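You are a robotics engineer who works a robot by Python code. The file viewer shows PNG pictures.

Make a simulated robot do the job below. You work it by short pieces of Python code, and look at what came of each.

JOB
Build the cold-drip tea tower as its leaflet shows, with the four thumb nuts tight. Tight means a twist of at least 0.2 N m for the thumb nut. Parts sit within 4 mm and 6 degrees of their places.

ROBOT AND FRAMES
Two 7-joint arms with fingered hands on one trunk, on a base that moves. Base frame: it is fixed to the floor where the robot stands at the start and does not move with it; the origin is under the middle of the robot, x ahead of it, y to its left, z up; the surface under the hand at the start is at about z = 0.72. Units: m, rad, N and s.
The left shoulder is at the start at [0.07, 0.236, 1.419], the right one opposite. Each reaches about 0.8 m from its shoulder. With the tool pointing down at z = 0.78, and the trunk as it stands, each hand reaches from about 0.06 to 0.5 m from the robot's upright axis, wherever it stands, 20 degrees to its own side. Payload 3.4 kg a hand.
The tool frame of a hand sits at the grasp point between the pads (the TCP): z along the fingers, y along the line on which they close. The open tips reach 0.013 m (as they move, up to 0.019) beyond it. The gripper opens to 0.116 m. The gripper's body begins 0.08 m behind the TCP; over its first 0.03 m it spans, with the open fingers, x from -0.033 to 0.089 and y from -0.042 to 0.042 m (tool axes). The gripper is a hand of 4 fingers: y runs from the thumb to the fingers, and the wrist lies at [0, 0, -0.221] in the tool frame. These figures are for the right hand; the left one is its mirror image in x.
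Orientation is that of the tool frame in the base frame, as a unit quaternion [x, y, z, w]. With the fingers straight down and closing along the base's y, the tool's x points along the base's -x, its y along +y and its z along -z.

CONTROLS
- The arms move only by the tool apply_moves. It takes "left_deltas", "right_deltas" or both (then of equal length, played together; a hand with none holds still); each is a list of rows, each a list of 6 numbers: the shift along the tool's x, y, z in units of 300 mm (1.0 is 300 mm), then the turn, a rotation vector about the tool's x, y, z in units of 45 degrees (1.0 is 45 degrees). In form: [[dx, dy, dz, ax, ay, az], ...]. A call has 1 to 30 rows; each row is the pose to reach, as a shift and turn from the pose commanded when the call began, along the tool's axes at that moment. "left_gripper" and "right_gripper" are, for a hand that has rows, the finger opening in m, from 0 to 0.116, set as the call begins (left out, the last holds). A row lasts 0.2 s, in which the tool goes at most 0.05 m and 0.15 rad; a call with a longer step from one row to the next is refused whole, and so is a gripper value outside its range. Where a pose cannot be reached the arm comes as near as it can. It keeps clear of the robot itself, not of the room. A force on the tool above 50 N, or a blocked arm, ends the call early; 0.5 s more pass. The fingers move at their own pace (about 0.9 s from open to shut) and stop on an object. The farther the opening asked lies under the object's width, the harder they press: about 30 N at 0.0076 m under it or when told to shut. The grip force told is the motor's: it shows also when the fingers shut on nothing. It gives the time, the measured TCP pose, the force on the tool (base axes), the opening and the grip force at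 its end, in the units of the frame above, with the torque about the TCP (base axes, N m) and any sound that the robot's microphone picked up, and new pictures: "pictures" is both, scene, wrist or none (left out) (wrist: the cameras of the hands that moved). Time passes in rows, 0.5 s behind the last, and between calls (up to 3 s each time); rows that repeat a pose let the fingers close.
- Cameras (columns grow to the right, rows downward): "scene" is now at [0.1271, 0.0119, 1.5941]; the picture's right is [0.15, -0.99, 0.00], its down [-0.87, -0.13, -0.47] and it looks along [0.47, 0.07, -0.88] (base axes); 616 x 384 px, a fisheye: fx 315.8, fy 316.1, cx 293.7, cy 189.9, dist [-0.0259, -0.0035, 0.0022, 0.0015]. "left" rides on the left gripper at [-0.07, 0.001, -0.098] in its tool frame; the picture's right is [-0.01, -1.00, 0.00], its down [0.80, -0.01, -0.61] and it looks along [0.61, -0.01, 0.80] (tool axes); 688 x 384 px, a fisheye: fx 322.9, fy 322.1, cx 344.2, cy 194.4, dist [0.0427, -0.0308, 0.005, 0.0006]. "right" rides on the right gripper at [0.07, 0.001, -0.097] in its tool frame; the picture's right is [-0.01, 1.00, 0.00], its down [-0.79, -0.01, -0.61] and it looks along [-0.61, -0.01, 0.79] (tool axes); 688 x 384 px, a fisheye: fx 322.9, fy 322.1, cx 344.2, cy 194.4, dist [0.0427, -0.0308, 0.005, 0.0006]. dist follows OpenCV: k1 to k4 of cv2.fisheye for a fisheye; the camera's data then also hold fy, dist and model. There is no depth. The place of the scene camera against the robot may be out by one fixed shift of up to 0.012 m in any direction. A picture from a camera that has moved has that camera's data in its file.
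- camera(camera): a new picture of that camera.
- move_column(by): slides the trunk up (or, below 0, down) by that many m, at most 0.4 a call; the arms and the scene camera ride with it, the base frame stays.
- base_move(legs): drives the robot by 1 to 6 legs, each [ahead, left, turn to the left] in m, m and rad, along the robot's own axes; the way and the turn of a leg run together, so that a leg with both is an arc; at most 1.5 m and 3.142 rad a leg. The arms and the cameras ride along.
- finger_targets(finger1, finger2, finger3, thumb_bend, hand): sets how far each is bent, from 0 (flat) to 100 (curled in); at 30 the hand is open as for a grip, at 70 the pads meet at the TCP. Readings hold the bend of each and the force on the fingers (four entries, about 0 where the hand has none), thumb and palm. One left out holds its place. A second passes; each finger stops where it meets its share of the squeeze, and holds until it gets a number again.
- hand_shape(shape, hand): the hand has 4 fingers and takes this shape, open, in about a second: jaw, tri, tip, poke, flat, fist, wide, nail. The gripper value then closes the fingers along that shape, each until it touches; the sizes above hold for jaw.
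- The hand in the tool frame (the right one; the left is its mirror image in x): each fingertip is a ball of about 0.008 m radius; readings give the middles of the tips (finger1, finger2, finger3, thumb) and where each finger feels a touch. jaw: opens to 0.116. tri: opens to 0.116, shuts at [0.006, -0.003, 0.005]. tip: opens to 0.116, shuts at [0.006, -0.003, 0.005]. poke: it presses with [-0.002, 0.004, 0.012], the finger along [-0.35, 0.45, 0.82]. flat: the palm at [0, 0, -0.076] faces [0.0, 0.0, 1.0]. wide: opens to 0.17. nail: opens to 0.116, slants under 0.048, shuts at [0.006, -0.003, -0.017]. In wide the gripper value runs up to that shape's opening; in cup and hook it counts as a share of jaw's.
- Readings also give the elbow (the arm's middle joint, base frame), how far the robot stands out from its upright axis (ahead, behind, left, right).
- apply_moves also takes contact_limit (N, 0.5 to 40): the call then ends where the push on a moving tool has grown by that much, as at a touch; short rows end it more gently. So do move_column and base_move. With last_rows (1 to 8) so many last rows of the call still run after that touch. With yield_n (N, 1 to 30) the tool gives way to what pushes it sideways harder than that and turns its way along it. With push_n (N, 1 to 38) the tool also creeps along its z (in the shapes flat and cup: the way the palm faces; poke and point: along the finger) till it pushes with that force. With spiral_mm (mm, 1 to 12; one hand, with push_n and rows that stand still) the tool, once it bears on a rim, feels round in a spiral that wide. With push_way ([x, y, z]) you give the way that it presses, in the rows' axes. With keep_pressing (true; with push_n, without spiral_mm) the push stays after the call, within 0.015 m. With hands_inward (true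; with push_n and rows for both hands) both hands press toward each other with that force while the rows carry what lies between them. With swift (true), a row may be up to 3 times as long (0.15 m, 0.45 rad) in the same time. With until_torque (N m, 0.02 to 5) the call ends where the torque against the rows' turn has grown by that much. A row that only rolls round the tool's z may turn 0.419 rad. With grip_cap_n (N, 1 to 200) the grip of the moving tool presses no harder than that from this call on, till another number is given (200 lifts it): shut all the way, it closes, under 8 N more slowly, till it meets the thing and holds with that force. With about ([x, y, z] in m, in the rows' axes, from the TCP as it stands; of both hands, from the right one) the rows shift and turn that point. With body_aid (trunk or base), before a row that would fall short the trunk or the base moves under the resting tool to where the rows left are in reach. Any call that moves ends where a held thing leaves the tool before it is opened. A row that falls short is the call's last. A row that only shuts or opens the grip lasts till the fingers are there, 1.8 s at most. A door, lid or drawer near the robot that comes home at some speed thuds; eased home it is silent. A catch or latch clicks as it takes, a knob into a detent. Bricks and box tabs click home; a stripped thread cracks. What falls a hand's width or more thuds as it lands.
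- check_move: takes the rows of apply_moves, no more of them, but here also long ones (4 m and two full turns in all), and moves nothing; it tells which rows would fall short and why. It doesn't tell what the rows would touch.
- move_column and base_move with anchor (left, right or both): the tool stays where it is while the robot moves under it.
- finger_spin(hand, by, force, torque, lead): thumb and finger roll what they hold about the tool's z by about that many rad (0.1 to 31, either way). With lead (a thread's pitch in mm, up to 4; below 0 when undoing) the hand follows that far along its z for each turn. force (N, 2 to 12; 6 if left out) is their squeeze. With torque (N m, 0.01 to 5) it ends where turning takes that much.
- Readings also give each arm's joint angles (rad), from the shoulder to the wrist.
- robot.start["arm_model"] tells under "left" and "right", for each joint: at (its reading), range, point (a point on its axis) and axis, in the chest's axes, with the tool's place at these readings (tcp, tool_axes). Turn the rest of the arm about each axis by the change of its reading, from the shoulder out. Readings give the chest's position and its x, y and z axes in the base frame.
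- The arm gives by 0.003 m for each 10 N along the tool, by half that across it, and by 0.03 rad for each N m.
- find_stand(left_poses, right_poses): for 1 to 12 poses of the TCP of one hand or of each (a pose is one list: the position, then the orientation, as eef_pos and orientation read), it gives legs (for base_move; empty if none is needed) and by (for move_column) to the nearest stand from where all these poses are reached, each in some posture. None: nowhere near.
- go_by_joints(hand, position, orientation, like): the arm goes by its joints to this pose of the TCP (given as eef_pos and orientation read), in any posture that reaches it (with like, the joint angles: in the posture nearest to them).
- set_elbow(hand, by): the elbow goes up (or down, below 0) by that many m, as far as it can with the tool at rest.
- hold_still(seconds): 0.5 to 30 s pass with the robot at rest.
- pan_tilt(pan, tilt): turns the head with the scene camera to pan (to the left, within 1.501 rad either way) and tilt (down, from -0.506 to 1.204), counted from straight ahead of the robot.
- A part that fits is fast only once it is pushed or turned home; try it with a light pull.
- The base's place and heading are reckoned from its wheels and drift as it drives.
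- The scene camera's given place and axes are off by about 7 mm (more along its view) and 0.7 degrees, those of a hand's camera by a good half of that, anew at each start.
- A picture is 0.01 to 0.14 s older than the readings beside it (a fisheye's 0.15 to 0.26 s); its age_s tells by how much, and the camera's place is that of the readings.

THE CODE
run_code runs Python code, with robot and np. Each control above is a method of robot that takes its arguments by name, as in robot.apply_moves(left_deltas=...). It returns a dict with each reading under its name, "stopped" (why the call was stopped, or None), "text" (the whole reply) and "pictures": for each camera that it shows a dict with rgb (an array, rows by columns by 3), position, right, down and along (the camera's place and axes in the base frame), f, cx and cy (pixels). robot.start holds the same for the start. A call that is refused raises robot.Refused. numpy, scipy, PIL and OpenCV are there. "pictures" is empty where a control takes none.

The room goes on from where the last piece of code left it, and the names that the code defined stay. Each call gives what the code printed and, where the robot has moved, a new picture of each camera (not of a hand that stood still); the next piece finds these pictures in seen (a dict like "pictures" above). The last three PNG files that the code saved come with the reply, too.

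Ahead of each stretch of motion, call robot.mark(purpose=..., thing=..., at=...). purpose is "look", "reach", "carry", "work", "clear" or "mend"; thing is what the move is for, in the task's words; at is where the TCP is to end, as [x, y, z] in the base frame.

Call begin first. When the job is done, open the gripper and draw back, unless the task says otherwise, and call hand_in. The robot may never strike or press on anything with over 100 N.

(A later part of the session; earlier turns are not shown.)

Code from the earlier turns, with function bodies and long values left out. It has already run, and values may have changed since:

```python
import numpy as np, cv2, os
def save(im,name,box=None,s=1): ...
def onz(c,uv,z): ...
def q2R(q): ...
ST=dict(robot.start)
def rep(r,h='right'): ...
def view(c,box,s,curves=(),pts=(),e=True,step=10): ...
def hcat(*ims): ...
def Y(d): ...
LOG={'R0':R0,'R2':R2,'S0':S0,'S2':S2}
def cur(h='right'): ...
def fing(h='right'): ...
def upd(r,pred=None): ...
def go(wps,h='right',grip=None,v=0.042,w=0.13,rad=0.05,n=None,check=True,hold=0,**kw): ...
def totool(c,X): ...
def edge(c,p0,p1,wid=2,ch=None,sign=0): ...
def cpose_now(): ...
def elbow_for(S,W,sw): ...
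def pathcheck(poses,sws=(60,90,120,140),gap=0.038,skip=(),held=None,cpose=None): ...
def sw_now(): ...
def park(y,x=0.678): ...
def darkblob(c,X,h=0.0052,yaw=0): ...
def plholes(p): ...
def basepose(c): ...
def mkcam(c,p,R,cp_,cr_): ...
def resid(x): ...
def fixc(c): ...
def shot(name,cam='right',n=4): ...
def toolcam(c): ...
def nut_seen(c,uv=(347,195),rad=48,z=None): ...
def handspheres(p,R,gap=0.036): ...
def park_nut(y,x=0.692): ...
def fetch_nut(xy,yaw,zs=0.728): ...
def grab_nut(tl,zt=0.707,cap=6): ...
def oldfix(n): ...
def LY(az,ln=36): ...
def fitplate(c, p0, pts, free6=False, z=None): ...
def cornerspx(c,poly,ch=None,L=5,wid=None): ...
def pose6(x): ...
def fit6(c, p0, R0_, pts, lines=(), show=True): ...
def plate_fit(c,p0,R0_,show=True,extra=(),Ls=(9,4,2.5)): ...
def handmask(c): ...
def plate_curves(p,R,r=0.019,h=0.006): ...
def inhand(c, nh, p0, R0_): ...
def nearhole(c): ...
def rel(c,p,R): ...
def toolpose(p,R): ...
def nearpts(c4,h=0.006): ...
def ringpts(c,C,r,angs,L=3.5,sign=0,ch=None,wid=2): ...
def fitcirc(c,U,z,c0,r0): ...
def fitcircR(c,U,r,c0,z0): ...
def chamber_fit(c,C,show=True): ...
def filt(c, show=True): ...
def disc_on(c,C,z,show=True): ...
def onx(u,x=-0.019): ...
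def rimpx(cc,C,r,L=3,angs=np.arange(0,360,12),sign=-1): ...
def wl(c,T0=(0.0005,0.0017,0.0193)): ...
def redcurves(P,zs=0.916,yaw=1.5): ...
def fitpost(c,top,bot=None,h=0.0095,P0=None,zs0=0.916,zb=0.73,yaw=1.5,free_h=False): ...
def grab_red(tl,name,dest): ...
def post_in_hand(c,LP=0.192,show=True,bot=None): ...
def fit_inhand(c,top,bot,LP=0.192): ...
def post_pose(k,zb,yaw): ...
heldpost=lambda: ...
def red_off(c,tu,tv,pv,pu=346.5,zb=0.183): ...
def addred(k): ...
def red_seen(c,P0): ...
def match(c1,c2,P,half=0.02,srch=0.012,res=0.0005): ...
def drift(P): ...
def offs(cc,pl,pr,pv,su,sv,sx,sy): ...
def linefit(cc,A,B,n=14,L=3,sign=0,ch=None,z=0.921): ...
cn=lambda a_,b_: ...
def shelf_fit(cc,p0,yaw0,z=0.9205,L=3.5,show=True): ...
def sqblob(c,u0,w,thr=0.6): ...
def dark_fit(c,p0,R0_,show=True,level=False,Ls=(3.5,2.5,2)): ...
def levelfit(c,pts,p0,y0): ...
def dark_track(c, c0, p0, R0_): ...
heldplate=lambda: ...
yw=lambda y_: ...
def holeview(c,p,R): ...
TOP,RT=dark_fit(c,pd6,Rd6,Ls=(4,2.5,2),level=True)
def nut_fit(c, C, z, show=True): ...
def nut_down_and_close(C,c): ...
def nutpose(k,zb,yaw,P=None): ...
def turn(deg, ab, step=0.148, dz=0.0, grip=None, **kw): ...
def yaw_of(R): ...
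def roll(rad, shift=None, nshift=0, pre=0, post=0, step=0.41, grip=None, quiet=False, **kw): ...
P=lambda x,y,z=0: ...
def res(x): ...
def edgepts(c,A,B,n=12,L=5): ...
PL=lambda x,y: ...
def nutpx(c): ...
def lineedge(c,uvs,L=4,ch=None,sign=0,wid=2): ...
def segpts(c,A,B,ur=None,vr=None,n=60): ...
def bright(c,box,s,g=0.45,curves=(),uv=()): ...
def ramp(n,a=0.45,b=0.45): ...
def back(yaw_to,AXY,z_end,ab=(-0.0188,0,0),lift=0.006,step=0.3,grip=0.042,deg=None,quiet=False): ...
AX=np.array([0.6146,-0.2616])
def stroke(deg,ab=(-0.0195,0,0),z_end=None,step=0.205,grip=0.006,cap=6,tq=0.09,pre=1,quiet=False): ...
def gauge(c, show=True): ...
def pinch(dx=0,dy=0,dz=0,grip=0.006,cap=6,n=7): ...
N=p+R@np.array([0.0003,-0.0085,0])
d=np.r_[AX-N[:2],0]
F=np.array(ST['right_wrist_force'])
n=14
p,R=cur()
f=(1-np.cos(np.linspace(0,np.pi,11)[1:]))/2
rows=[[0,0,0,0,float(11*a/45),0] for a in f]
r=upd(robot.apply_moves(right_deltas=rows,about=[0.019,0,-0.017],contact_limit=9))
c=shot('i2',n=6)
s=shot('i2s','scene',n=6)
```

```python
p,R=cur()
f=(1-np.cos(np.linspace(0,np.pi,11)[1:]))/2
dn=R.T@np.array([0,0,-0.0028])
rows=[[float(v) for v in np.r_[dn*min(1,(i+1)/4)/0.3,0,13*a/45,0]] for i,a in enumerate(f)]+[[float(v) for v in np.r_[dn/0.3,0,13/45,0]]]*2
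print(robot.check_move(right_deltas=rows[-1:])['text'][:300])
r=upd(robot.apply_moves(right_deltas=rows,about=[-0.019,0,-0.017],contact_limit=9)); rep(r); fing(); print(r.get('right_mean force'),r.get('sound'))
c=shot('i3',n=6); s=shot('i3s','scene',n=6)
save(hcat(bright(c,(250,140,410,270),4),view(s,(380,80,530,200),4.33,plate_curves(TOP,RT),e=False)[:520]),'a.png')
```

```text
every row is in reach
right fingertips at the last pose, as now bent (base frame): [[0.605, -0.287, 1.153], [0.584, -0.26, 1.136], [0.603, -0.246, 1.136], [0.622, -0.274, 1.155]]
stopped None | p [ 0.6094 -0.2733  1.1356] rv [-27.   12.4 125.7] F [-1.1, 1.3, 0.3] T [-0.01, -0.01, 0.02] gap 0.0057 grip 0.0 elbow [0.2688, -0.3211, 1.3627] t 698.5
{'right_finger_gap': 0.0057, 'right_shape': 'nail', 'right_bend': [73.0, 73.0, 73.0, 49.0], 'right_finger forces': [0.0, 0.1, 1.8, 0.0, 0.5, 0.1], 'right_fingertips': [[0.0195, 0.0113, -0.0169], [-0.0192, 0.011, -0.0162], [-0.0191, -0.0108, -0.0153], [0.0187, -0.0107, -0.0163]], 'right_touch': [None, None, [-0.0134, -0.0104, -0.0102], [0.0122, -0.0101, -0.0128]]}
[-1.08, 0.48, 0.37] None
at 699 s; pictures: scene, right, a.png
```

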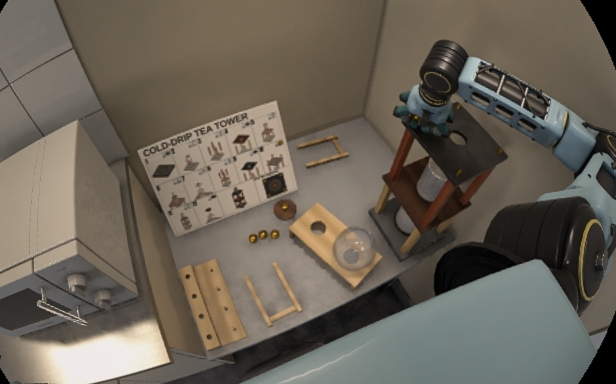

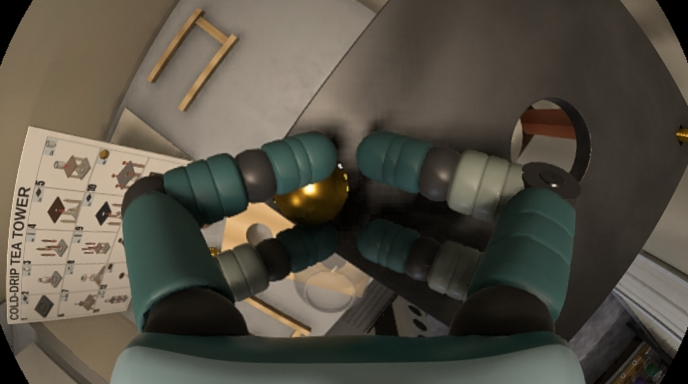

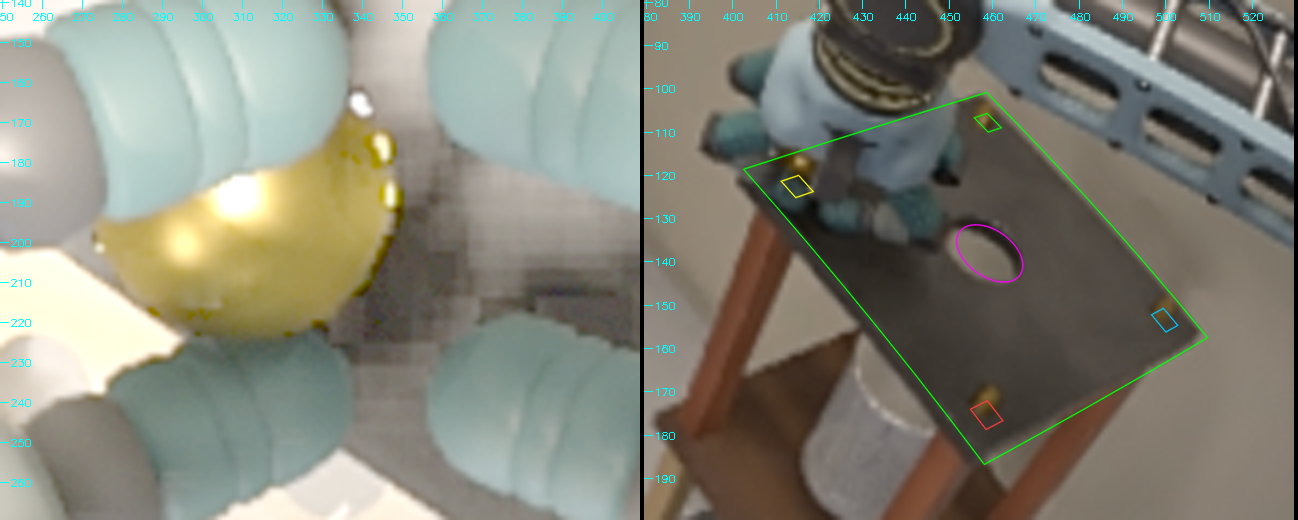

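```python
p,R=cur()
R2=Y(-170); tg=np.r_[AX,1.1275]-R2@np.array([-0.0188,0,0])
robot.mark(purpose='reach',thing='thumb nut',at=[float(v) for v in tg])
r=go([(p+[0,0,0.018],R)],v=0.008)
r=go([(tg+[0,0,0.024],R2),(tg,R2)],grip=0.042,v=0.012,rad=0.006,contact_limit=3)
fing()
c=shot('j0',n=10); s=shot('j0s','scene',n=8)
def gauge2(c,ur=(333,400),vr=(285,325),show=True,zp=1.1265):
    Uf=lineedge(c,segpts(c,PL(.095,.095),PL(.095,0.03),ur=ur),7,None,-1,3)
    Ul=lineedge(c,segpts(c,PL(.095,.095),PL(-0.02,.095),vr=vr),8,None,0,3)
    a=np.median((onz(c,Uf,zp)-TOP)@RT[:,0])-0.095; b=np.median((onz(c,Ul,zp)-TOP)@RT[:,1])-0.095
    S=PL(.075+a,.075+b)
    az=np.degrees(np.arctan2(c['Rt'][1,0],c['Rt'][0,0]))
    Ub=ringpts(c,np.r_[S[:2],1.131],0.0134,az+np.arange(-35,36,5),9,-1,(1,0,-1.3),1.5)
    zs=np.linspace(1.122,1.142,201); e=[np.median(np.linalg.norm(onz(c,Ub,z)[:,:2]-S[:2],axis=1)-0.0134) for z in zs]
    if show: print('a %.4f b %.4f'%(a,b),'stud',S[:2].round(4),'tool',totool(c,S)[0].round(4),'nut bottom %.4f'%zs[np.argmin(np.abs(e))])
    return S,zs[np.argmin(np.abs(e))],np.vstack([Uf,Ul,Ub])
S,zb,U=gauge2(c)
save(hcat(bright(LOG['p4'],(280,160,430,330),4),bright(c,(280,160,430,330),4,uv=U)),'a.png')
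save(hcat(view(LOG['S134'],(360,90,520,270),4,[],e=True),view(s,(360,90,520,270),4,[],e=True)),'b.png')
```

```text
stopped None | p [ 0.6098 -0.274   1.1525] rv [-27.1  12.4 125.7] F [0.1, 0.1, 0.4] T [-0.02, 0.03, -0.02] gap 0.0054 grip 0.0 elbow [0.2688, -0.3211, 1.3627] t 700.1
stopped None | p [ 0.6328 -0.259   1.127 ] rv [  -0.1    0.  -170. ] F [-1.3, -0.1, -0.8] T [0.0, 0.01, -0.01] gap 0.0417 grip 0.0 elbow [0.3354, -0.3129, 1.3969] t 703.6
{'right_finger_gap': 0.0417, 'right_shape': 'nail', 'right_bend': [60.0, 60.0, 60.0, 48.0], 'right_finger forces': [0.1, 0.1, 0.0, 0.0, 0.0, 0.1], 'right_fingertips': [[0.0195, 0.0269, -0.0162], [-0.0185, 0.027, -0.0143], [-0.019, -0.0262, -0.0144], [0.0179, -0.0267, -0.0149]], 'right_touch': [None, None, [-0.0134, -0.0104, -0.0102], [0.0122, -0.0101, -0.0128]]}
a 0.0018 b 0.0003 stud [ 0.6147 -0.2612] tool [-0.0182 -0.001   0.0005] nut bottom 1.1311
at 704 s; pictures: scene, right, a.png, b.png
```

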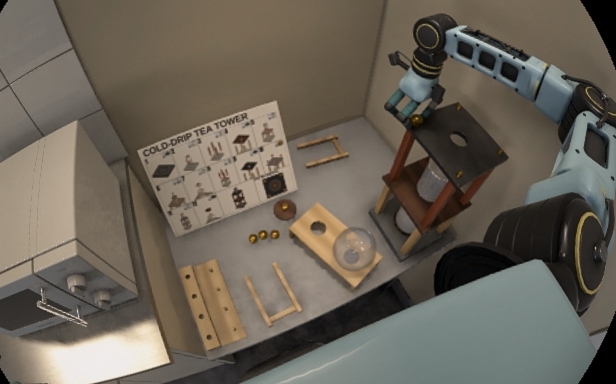

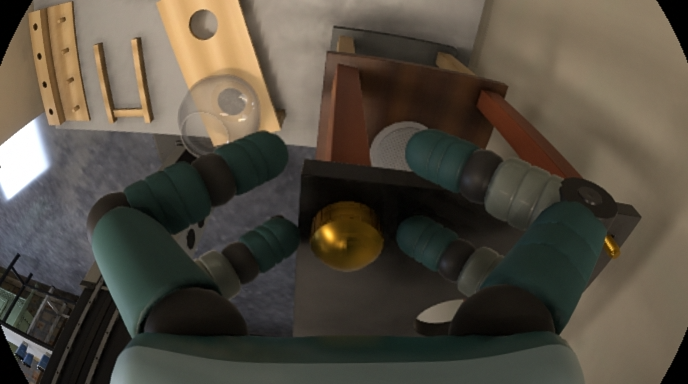

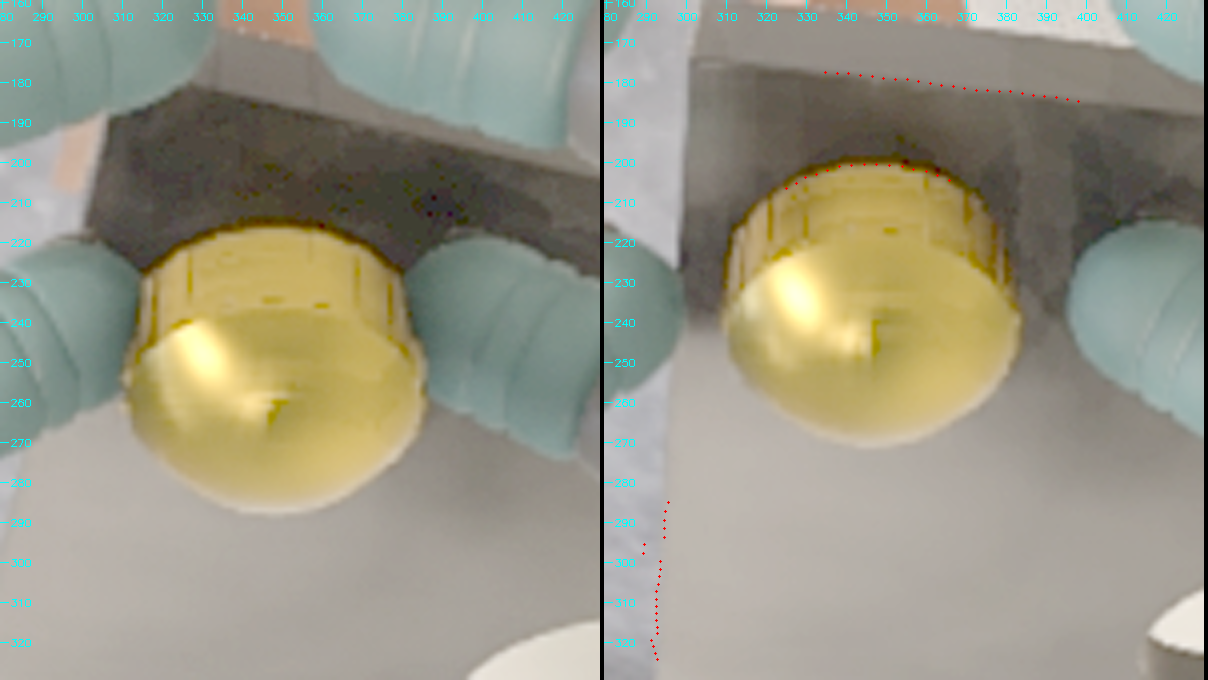

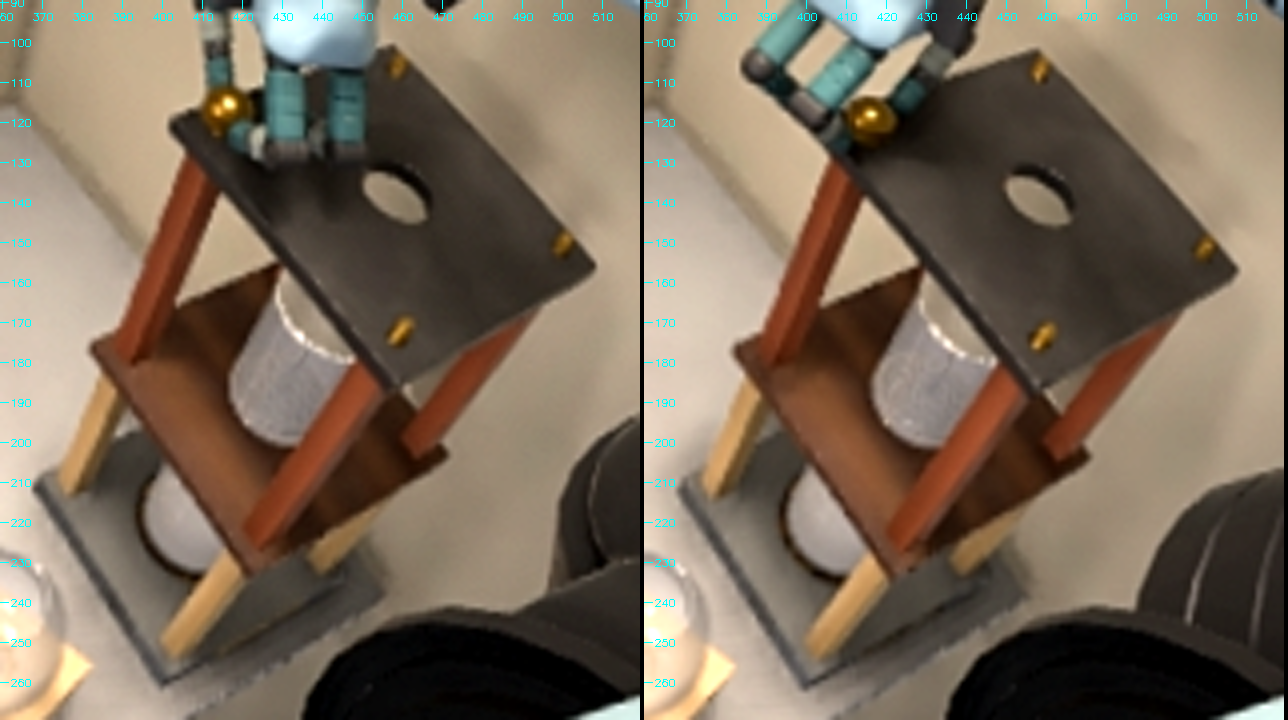

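```python
ims=[]
for k in ('j0s','i1s'):
    s_=LOG[k]; ims.append(hcat(view(s_,(445,92,475,122),11,[],e=True),view(s_,(485,138,515,168),11,[],e=True),view(s_,(445,160,475,190),11,[],e=True),view(s_,(378,160,408,190),11,[],e=True)))
save(np.vstack(ims),'a.png')
c=LOG['j0']
save(hcat(bright(c,(295,165,400,280),6.5,g=0.35),bright(LOG['tmp'],(295,170,400,285),6.5,g=0.6)),'b.png')
```

```text
at 704 s; pictures: a.png, b.png
```

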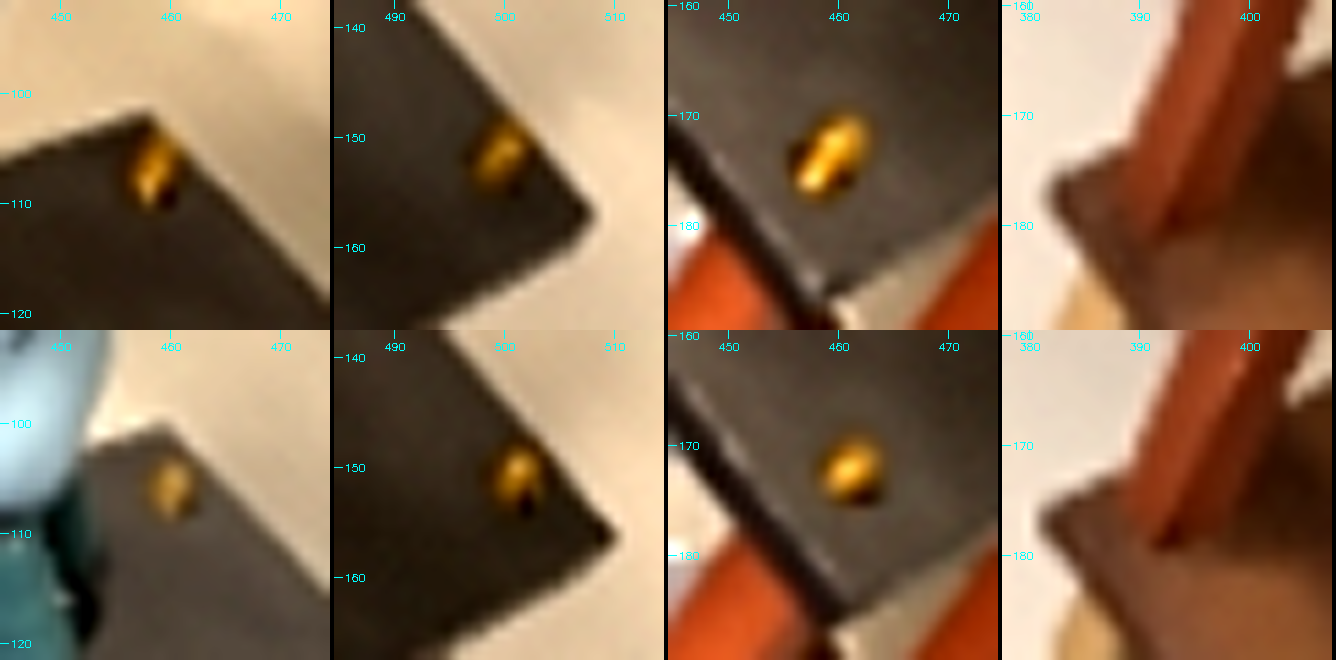

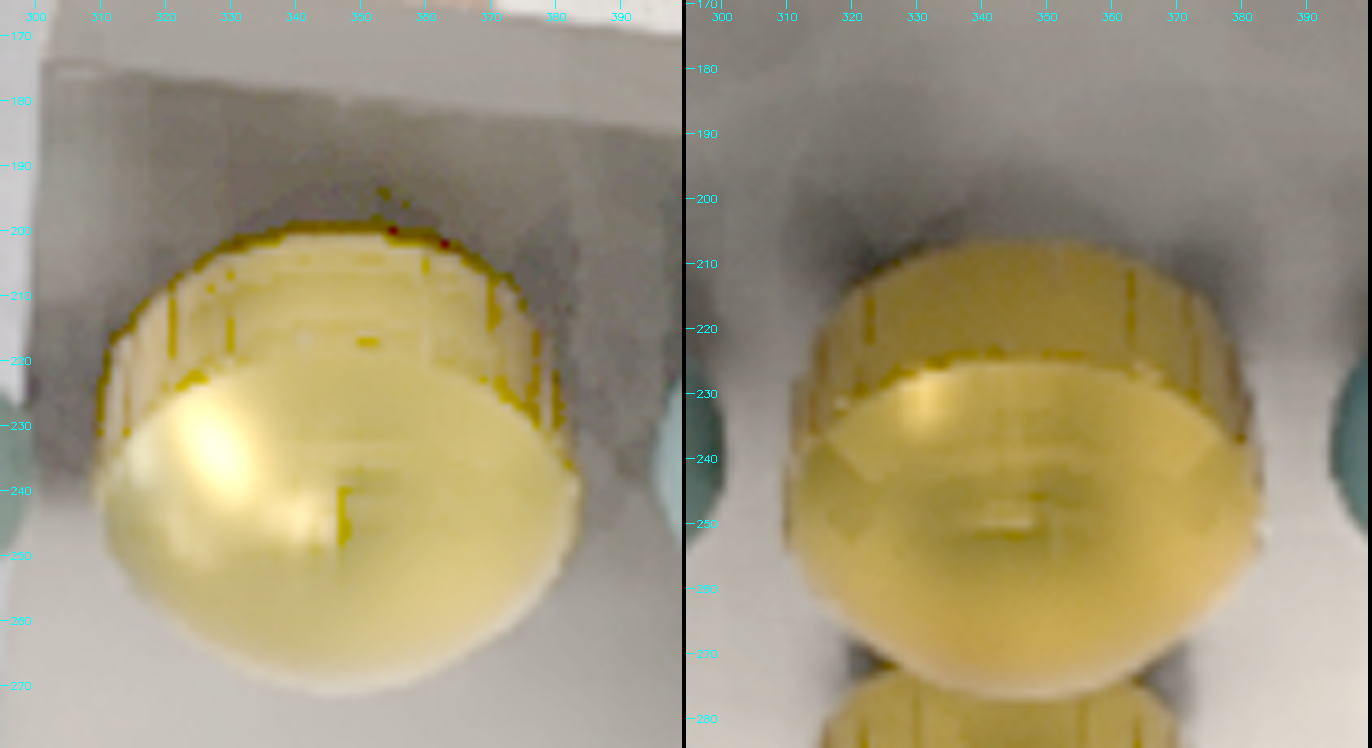

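```python
AX=np.array([0.6127,-0.2613])
robot.mark(purpose='work',thing='thumb nut',at=[0.6208,-0.2441,1.127])
r=back(-115,AX,1.1272,ab=(-0.019,0,0),lift=0.004,step=0.2,grip=0.038)
c=shot('k0',n=8)
def nutuv(c):
    l=edge(c,(298,243),(322,243),3,(1,0,-1.3),1)[0]; r_=edge(c,(372,243),(396,243),3,(1,0,-1.3),-1)[0]
    return l,r_
print(nutuv(c), 'neutral near edge',223-2000*(0.0188-(1.1423-cur()[0][2])))
save(hcat(view(LOG['j0'],(290,185,405,290),5.5,[],e=False),view(c,(290,185,405,290),5.5,[],e=False)),'a.png')
```

```text
back 55  | axis [ 0.6133 -0.2604  1.1278] yaw -115 q7 0.775 F [-0.2, 0.4, 0.0] ff [0.0, 0.0, 0.0, 0.0, 0.0, 0.0] t 707.0 
(np.float64(315.4), np.float64(388.7)) neutral near edge 214.62169281267182
at 707 s; pictures: scene, right, a.png
```

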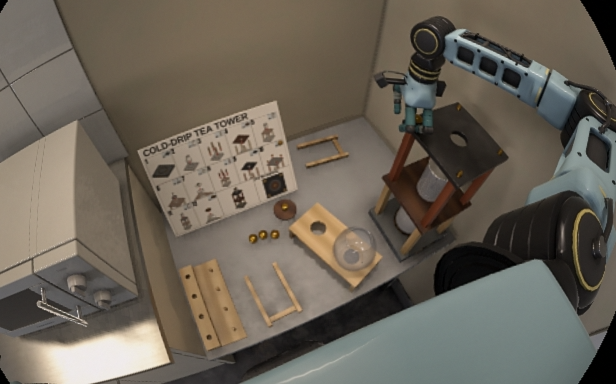

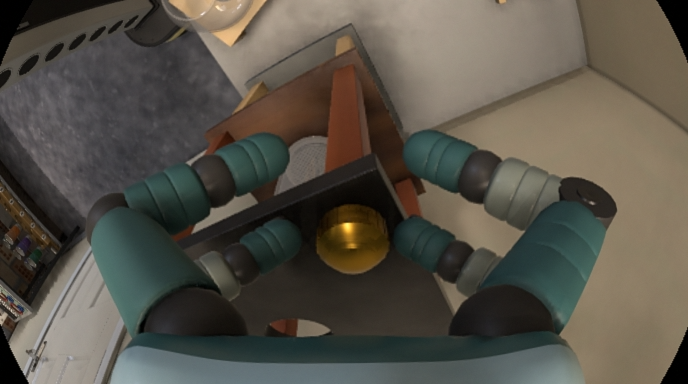

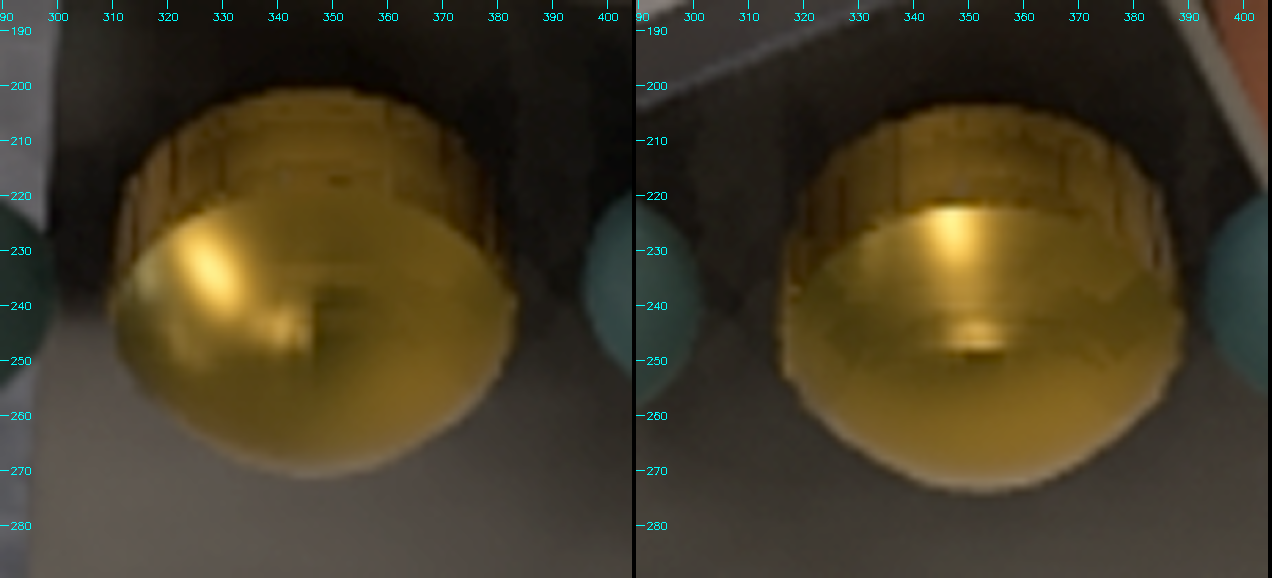

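```python
r=upd(robot.apply_moves(right_deltas=[[-0.0025/0.3,0.0015/0.3,0.0011/0.3,0,0,0]])); rep(r); print(ST['right_finger forces'])
c=shot('k1',n=4)
def tighten(deg=80,cap=26,tq=0.26,step=0.09,grip=0.013,ab=(-0.019,0,0),pre=2):
    n=int(np.ceil(np.radians(deg)/step)); f=np.arange(1,n+1)/n
    rows=[[0.]*6]*pre+[[0,0,0,0,0,float(deg*a/45)] for a in f]
    y0=yaw_of(cur()[1]); t0=ST['clock']
    r=upd(robot.apply_moves(right_deltas=rows,about=list(ab),until_torque=tq,right_gripper=grip,grip_cap_n=cap)); p,R=cur()
    F=np.array(ST['right_wrist_force']); T=np.array(ST['right_ft_torque']); Tn=T-np.cross(R@np.array(ab),F)
    print('tighten',(r['stopped'] or '')[:90],'| turned %.0f'%((y0-yaw_of(R)+180)%360-180),'T nut %.2f'%Tn[2],'T',T,'F',F,'grip',ST['right_grip_force'],'ff',ST['right_finger forces'],'touch',ST['right_touch'],'tips',ST['right_fingertips'][1:3],'t',ST['clock'],r.get('sound',''))
    return r
ST['right_touch']=None
r=tighten()
c2=shot('k2',n=1)
save(hcat(view(c,(290,175,405,290),5.5,[],e=False),view(c2,(290,175,405,290),5.5,[],e=False)),'a.png')
```

```text
stopped None | p [ 0.6205 -0.2458  1.1271] rv [  -0.3   -0.3 -115.2] F [1.3, 0.4, 0.4] T [0.01, 0.01, 0.02] gap 0.0384 grip 0.0 elbow [0.3276, -0.3123, 1.3932] t 707.8
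[0.0, 0.0, 0.0, 0.0, 0.1, 0.0]
tighten  | turned 80 T nut -0.01 T [ 0.04  0.01 -0.01] F [-1.1  0.4  0.4] grip 0.0 ff [0.0, 0.0, 1.7, 0.0, 0.0, 0.0] touch [None, None, [-0.0126, -0.0113, -0.0171], None] tips [[-0.0188, 0.0151, -0.0167], [-0.0187, -0.0149, -0.0173]] t 712.7
at 713 s; pictures: scene, right, a.png
```

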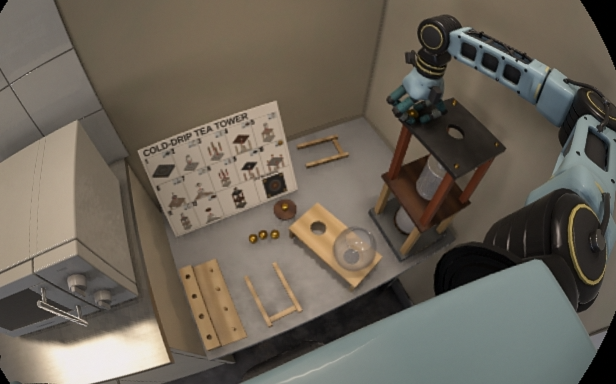

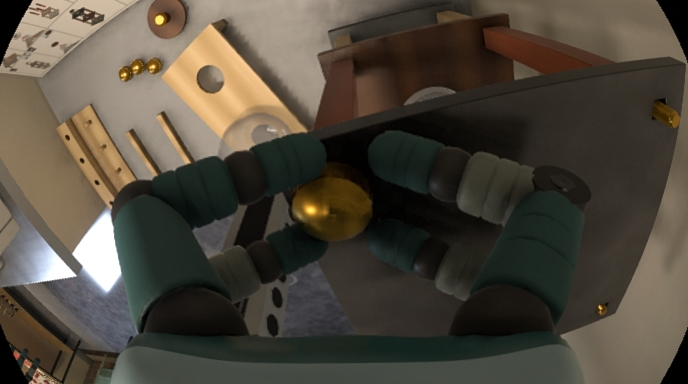

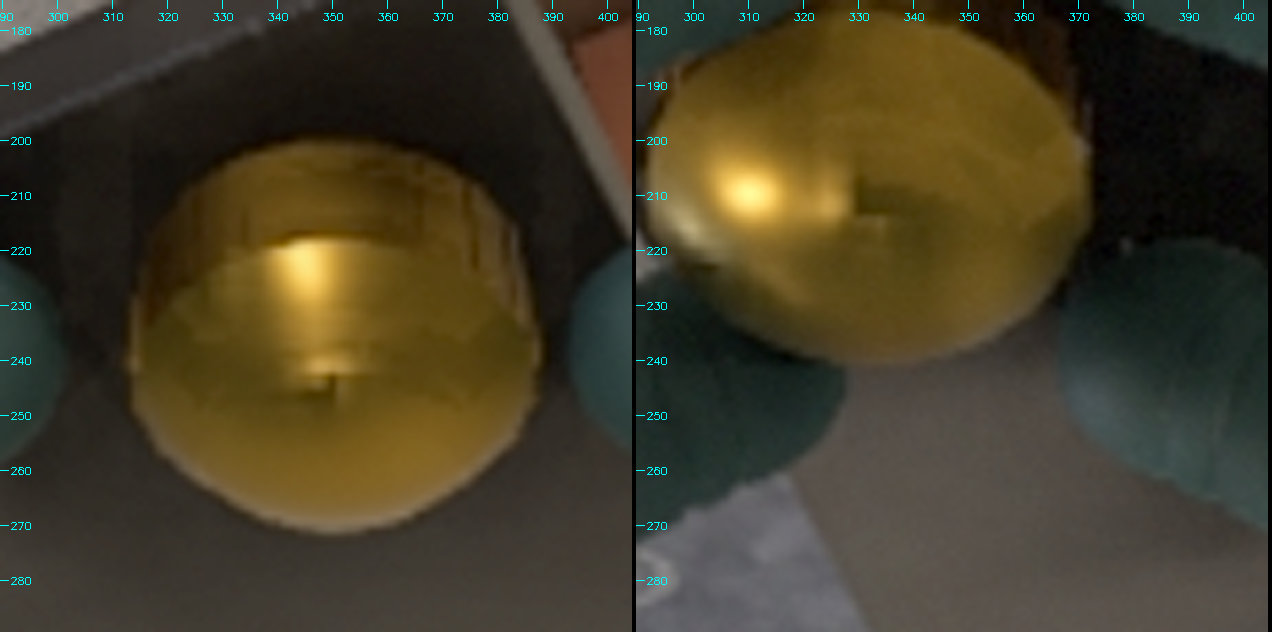

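```python
p,R=cur()
robot.mark(purpose='mend',thing='thumb nut (grip anew)',at=[0.6208,-0.2441,1.127])
# open slowly enough that the top follows the tips back: first give way 12 mm, then open and wind back
d=R@np.array([-0.012,0.003,0]); d[2]=0.0015
r=go([(p+d,R)],v=0.004)
r=back(-115,np.array([0.6135,-0.2625]),1.1268,ab=(-0.019,0,0),lift=0.005,step=0.14,grip=0.040)
c=shot('k3',n=8); print(nutuv(c))
save(hcat(view(LOG['k1'],(290,175,405,290),5.5,[],e=False),view(c,(290,175,405,290),5.5,[],e=False)),'a.png')
```

```text
stopped None | p [ 0.6179 -0.2673  1.1278] rv [  0.1  -0.1 164.8] F [-0.6, 1.5, 0.0] T [0.02, 0.01, 0.03] gap 0.0126 grip 0.0 elbow [0.3174, -0.3138, 1.3903] t 714.3
back 80  | axis [ 0.6153 -0.2621  1.1271] yaw -115 q7 0.764 F [-0.3, 0.2, -0.7] ff [0.1, 0.0, 0.1, 0.0, 0.0, 0.0] t 717.6 
(np.float64(308.7), np.float64(382.2))
at 718 s; pictures: scene, right, a.png
```

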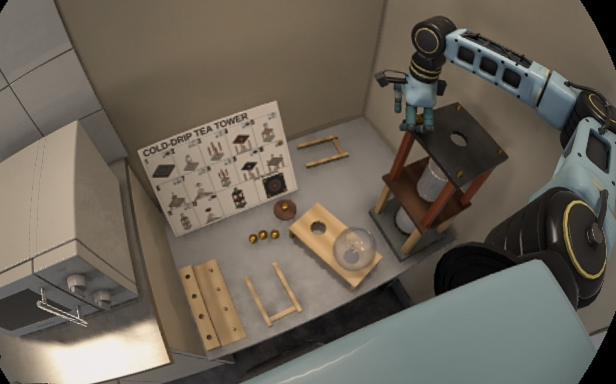

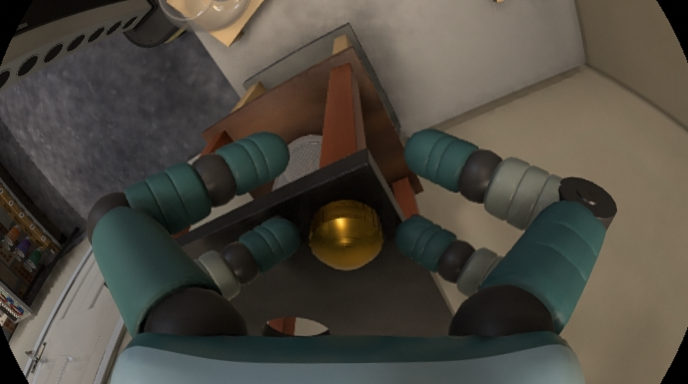

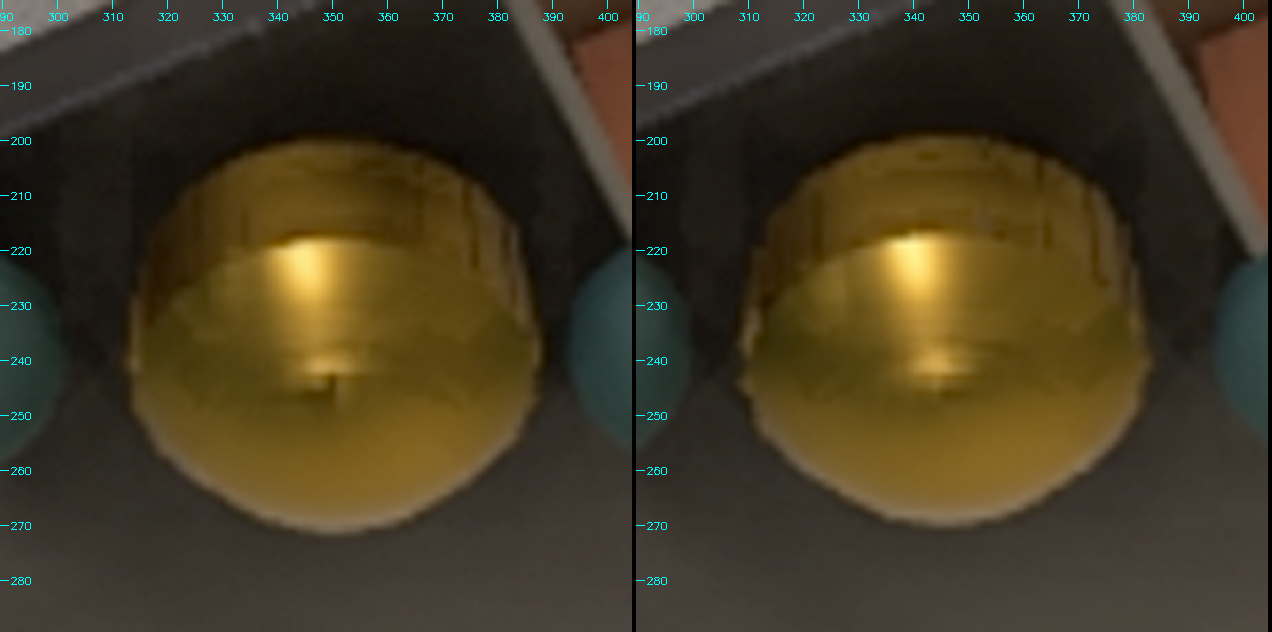

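```python
robot.mark(purpose='work',thing='thumb nut',at=[float(v) for v in cur()[0]])
r=upd(robot.apply_moves(right_deltas=[[0.0022/0.3,-0.0006/0.3,0.0006/0.3,0,0,0]])); rep(r); print(ST['right_finger forces'])
pics=[shot('k4',n=2)]
def quick(rows,**kw):
    r=robot.apply_moves(right_deltas=rows,pictures='wrist',**kw)
    for k,v in r.items():
        if k not in('pictures','text'): ST[k]=v
    t=r.get('right_touch'); tp=r['right_fingertips']; ok=bool(t and t[1] and t[2])
    off=np.mean([t[i][0]-tp[i][0] for i in (1,2)]) if ok else np.nan; dz=np.mean([t[i][2]-tp[i][2] for i in (1,2)]) if ok else np.nan
    R=q2R(r['right_orientation']); F=np.array(r['right_wrist_force']); T=np.array(r['right_ft_torque']); Tn=(T-np.cross(R@np.array([-0.019,0,0]),F))[2]
    print('t %.1f'%r['clock'],(r['stopped'] or '')[:60],'yaw %.1f'%yaw_of(R),'Tnut %.2f'%Tn,'F',F,'grip',r['right_grip_force'],'ff',r['right_finger forces'],'off %.4f dz %.4f'%(off,dz),'tips',tp[1],tp[2],r.get('sound',''))
    pics.append(r['pictures']['right'])
    return r,off,Tn
r,off,Tn=quick([[0.]*6]*2,right_gripper=0.010,grip_cap_n=14)
for i in range(4):
    if not abs(off)<0.0014: break
    r,off,Tn=quick([[0,0,0,0,0,6/45],[0,0,0,0,0,12/45]],about=[-0.019,0,0])
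    if Tn>0.24: break
r=upd(robot.apply_moves(right_deltas=[[0,0,-0.001/0.3,0,0,0]],right_gripper=0.038)); rep(r)
pics.append(shot('k5',n=4))
ims=[view(c_,(290,170,405,290),3,[],e=False) for c_ in pics]
while len(ims)<8: ims.append(ims[-1]*0)
save(np.vstack([hcat(*ims[:4]),hcat(*ims[4:8])]),'a.png')
```

```text
stopped None | p [ 0.6232 -0.2442  1.1269] rv [  -0.    -0.3 -115. ] F [-0.8, -0.5, -1.0] T [0.0, -0.02, 0.0] gap 0.04 grip 0.1 elbow [0.3267, -0.3143, 1.391] t 718.1
[0.1, 0.0, 0.1, 0.0, 0.0, 0.1]
t 723.5  yaw -115.2 Tnut -0.04 F [ 0.6  0.7 -1.1] grip 14.0 ff [0.0, 13.0, 12.8, 0.0, 0.0, 0.0] off 0.0003 dz 0.0006 tips [-0.0191, 0.0181, -0.0179] [-0.019, -0.0184, -0.0167] 
t 724.5  yaw -126.6 Tnut 0.13 F [ 1.7 -0.3 -1. ] grip 13.8 ff [0.0, 13.3, 12.8, 0.1, 0.1, 0.1] off 0.0004 dz -0.0002 tips [-0.0191, 0.0181, -0.0179] [-0.019, -0.0184, -0.0167] 
t 725.4  yaw -138.8 Tnut 0.21 F [ 0.2  0.  -0.3] grip 14.5 ff [0.1, 14.7, 14.0, 0.0, 0.0, 0.0] off 0.0003 dz 0.0003 tips [-0.0191, 0.0181, -0.0179] [-0.019, -0.0184, -0.0167] 
t 726.3  yaw -150.5 Tnut 0.21 F [ 1.8  0.4 -0.7] grip 13.7 ff [0.0, 16.1, 15.5, 0.0, 0.1, 0.0] off 0.0003 dz 0.0002 tips [-0.0191, 0.0181, -0.0179] [-0.019, -0.0184, -0.0167] 
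t 727.2  yaw -162.5 Tnut 0.06 F [ 1.5  0.7 -0.9] grip 13.9 ff [0.0, 12.6, 11.7, 0.0, 0.0, 0.1] off -0.0007 dz 0.0003 tips [-0.0188, 0.0171, -0.0171] [-0.0193, -0.019, -0.0185] 
stopped None | p [ 0.6331 -0.2557  1.1267] rv [  -0.3   -0.  -162.6] F [0.0, -0.2, 0.6] T [0.0, -0.01, -0.01] gap 0.0383 grip 0.1 elbow [0.3348, -0.3109, 1.3897] t 728.3
at 728 s; pictures: scene, right, a.png
```

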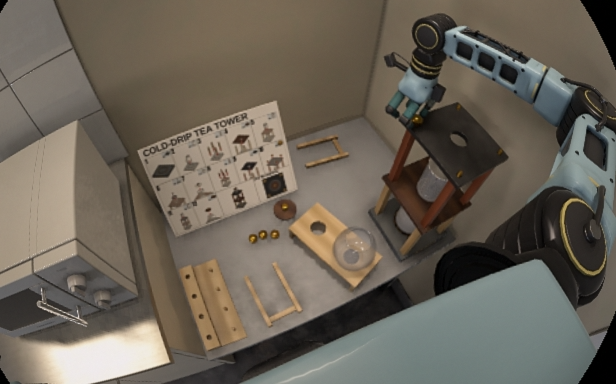

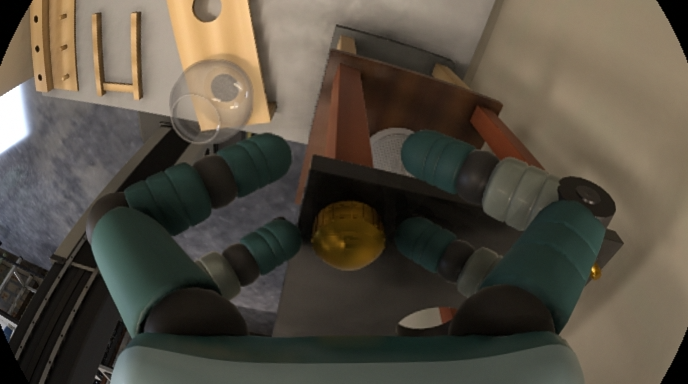

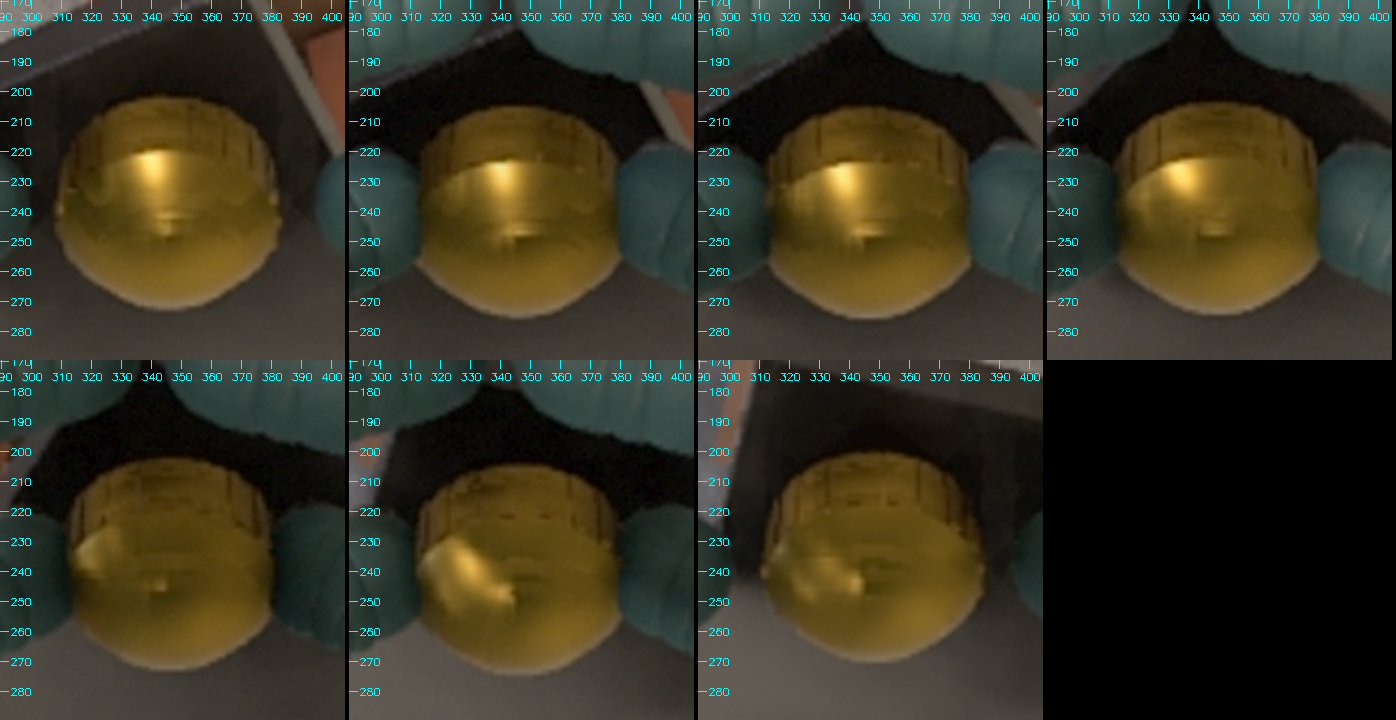

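```python
r=upd(robot.apply_moves(right_deltas=[[0.0011/0.3,0.0003/0.3,0.0002/0.3,0,0,0]])); rep(r); print(ST['right_finger forces'])
pics=[shot('k6',n=2)]
r,off,Tn=quick([[0.]*6]*2,right_gripper=0.005,grip_cap_n=22)
for i,a in enumerate((14,9,7,6,6)):
    if not abs(off)<0.0014: break
    r,off,Tn=quick([[0,0,0,0,0,a/2/45],[0,0,0,0,0,a/45]],about=[-0.019,0,0])
    if Tn>0.29 or (i>0 and Tn<0.12): break
r=upd(robot.apply_moves(right_deltas=[[0,0,-0.001/0.3,0,0,0]],right_gripper=0.038)); rep(r)
pics.append(shot('k7',n=4))
ims=[view(c_,(290,170,405,290),3,[],e=False) for c_ in pics]
while len(ims)<8: ims.append(ims[-1]*0)
save(np.vstack([hcat(*ims[:4]),hcat(*ims[4:8])]),'a.png')
```

```text
stopped None | p [ 0.6333 -0.2555  1.1263] rv [  -0.2    0.1 -162.6] F [-0.5, -0.4, -0.2] T [-0.01, 0.0, -0.02] gap 0.0383 grip 0.0 elbow [0.3348, -0.3109, 1.3897] t 728.7
[0.0, 0.0, 0.0, 0.0, 0.0, 0.0]
t 734.0  yaw -162.5 Tnut 0.02 F [ 0.1  0.7 -2.7] grip 22.2 ff [0.1, 16.6, 16.8, 0.1, 0.0, 0.0] off -0.0005 dz -0.0001 tips [-0.0193, 0.018, -0.0182] [-0.0188, -0.019, -0.0175] 
t 735.0  yaw -177.0 Tnut -0.06 F [ 3.6 -0.9  0.7] grip 21.0 ff [0.1, 0.0, 0.0, 0.0, 0.1, 0.0] off nan dz nan tips [-0.0193, 0.0059, -0.0264] [-0.0196, -0.0068, -0.0263] 
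stopped None | p [ 0.6353 -0.2594  1.1287] rv [  -0.3    0.3 -177. ] F [0.5, 0.6, 0.6] T [0.0, -0.03, 0.0] gap 0.038 grip 0.1 elbow [0.3382, -0.3111, 1.3935] t 736.0
at 736 s; pictures: scene, right, a.png
```

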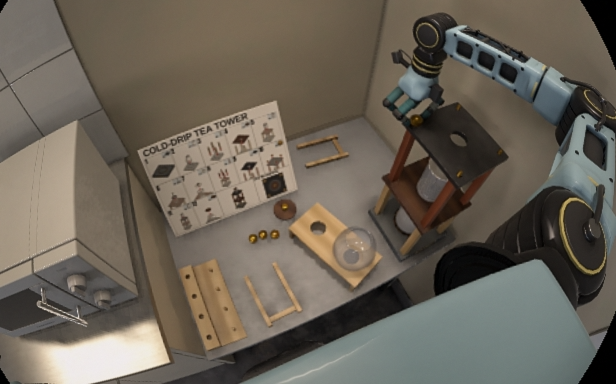

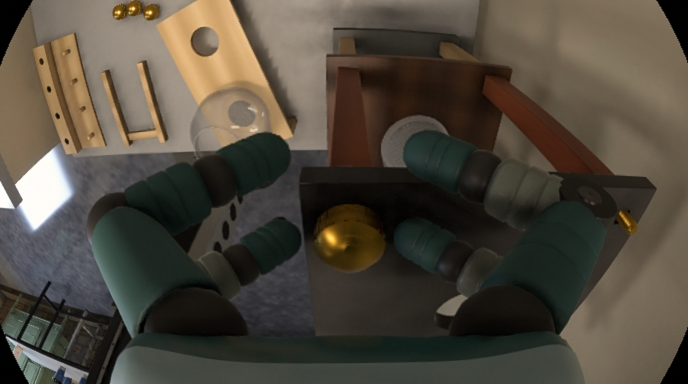

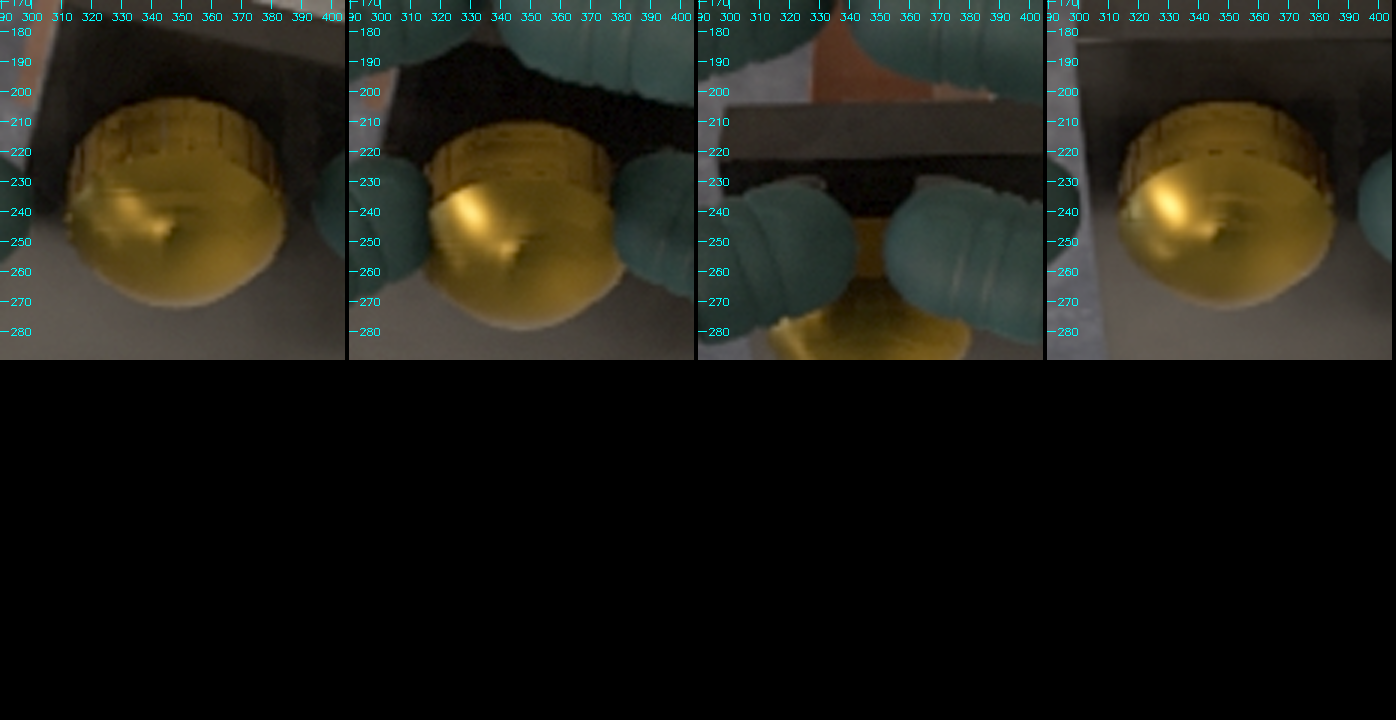

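```python
r=back(-115,np.array([0.6147,-0.2612]),1.1272,ab=(-0.019,0,0),lift=0.003,step=0.14,grip=0.036)
c=shot('k8',n=6)
def nutv(c):
    # far outline and near foot of the nut, at its middle column
    l,r_=nutuv(c); u=(l+r_)/2
    foot=edge(c,(u,190),(u,216),4,(1,0,-1.3),1)[1]; far=edge(c,(u,258),(u,292),4,(1,0,-1.3),-1)[1]
    return round(u,1),round(r_-l,1),round(foot,1),round(far,1)
for k in ('tmp','k0','k1','k3','k4','k5','k6','k7','k8'): print(k,LOG[k]['tcp'][2].round(4),nutv(LOG[k]))
save(hcat(view(LOG['k4'],(290,175,405,290),5.5,[],e=False),view(c,(290,175,405,290),5.5,[],e=False)),'a.png')
```

```text
back 62  | axis [ 0.6149 -0.2617  1.1278] yaw -115 q7 0.766 F [0.3, -0.4, 1.2] ff [0.0, 0.1, 0.1, 0.0, 0.0, 0.1] t 739.0 
tmp 0.7128 (np.float64(346.3), np.float64(74.0), np.float64(206.8), np.float64(274.2))
k0 1.1277 (np.float64(352.0), np.float64(73.3), np.float64(203.8), np.float64(271.5))
k1 1.1271 (np.float64(350.1), np.float64(75.1), np.float64(200.4), np.float64(269.1))
k3 1.1271 (np.float64(345.4), np.float64(73.5), np.float64(198.9), np.float64(267.7))
k4 1.1269 (np.float64(345.6), np.float64(74.4), np.float64(201.6), np.float64(270.7))
k5 1.1267 (np.float64(348.1), np.float64(73.2), np.float64(200.4), np.float64(268.6))
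k6 1.1263 (np.float64(347.7), np.float64(73.1), np.float64(201.8), np.float64(270.3))
k7 1.1287 (np.float64(349.1), np.float64(72.1), np.float64(203.8), np.float64(271.2))
k8 1.1278 (np.float64(344.6), np.float64(75.1), np.float64(200.8), np.float64(269.9))
at 739 s; pictures: scene, right, a.png
```

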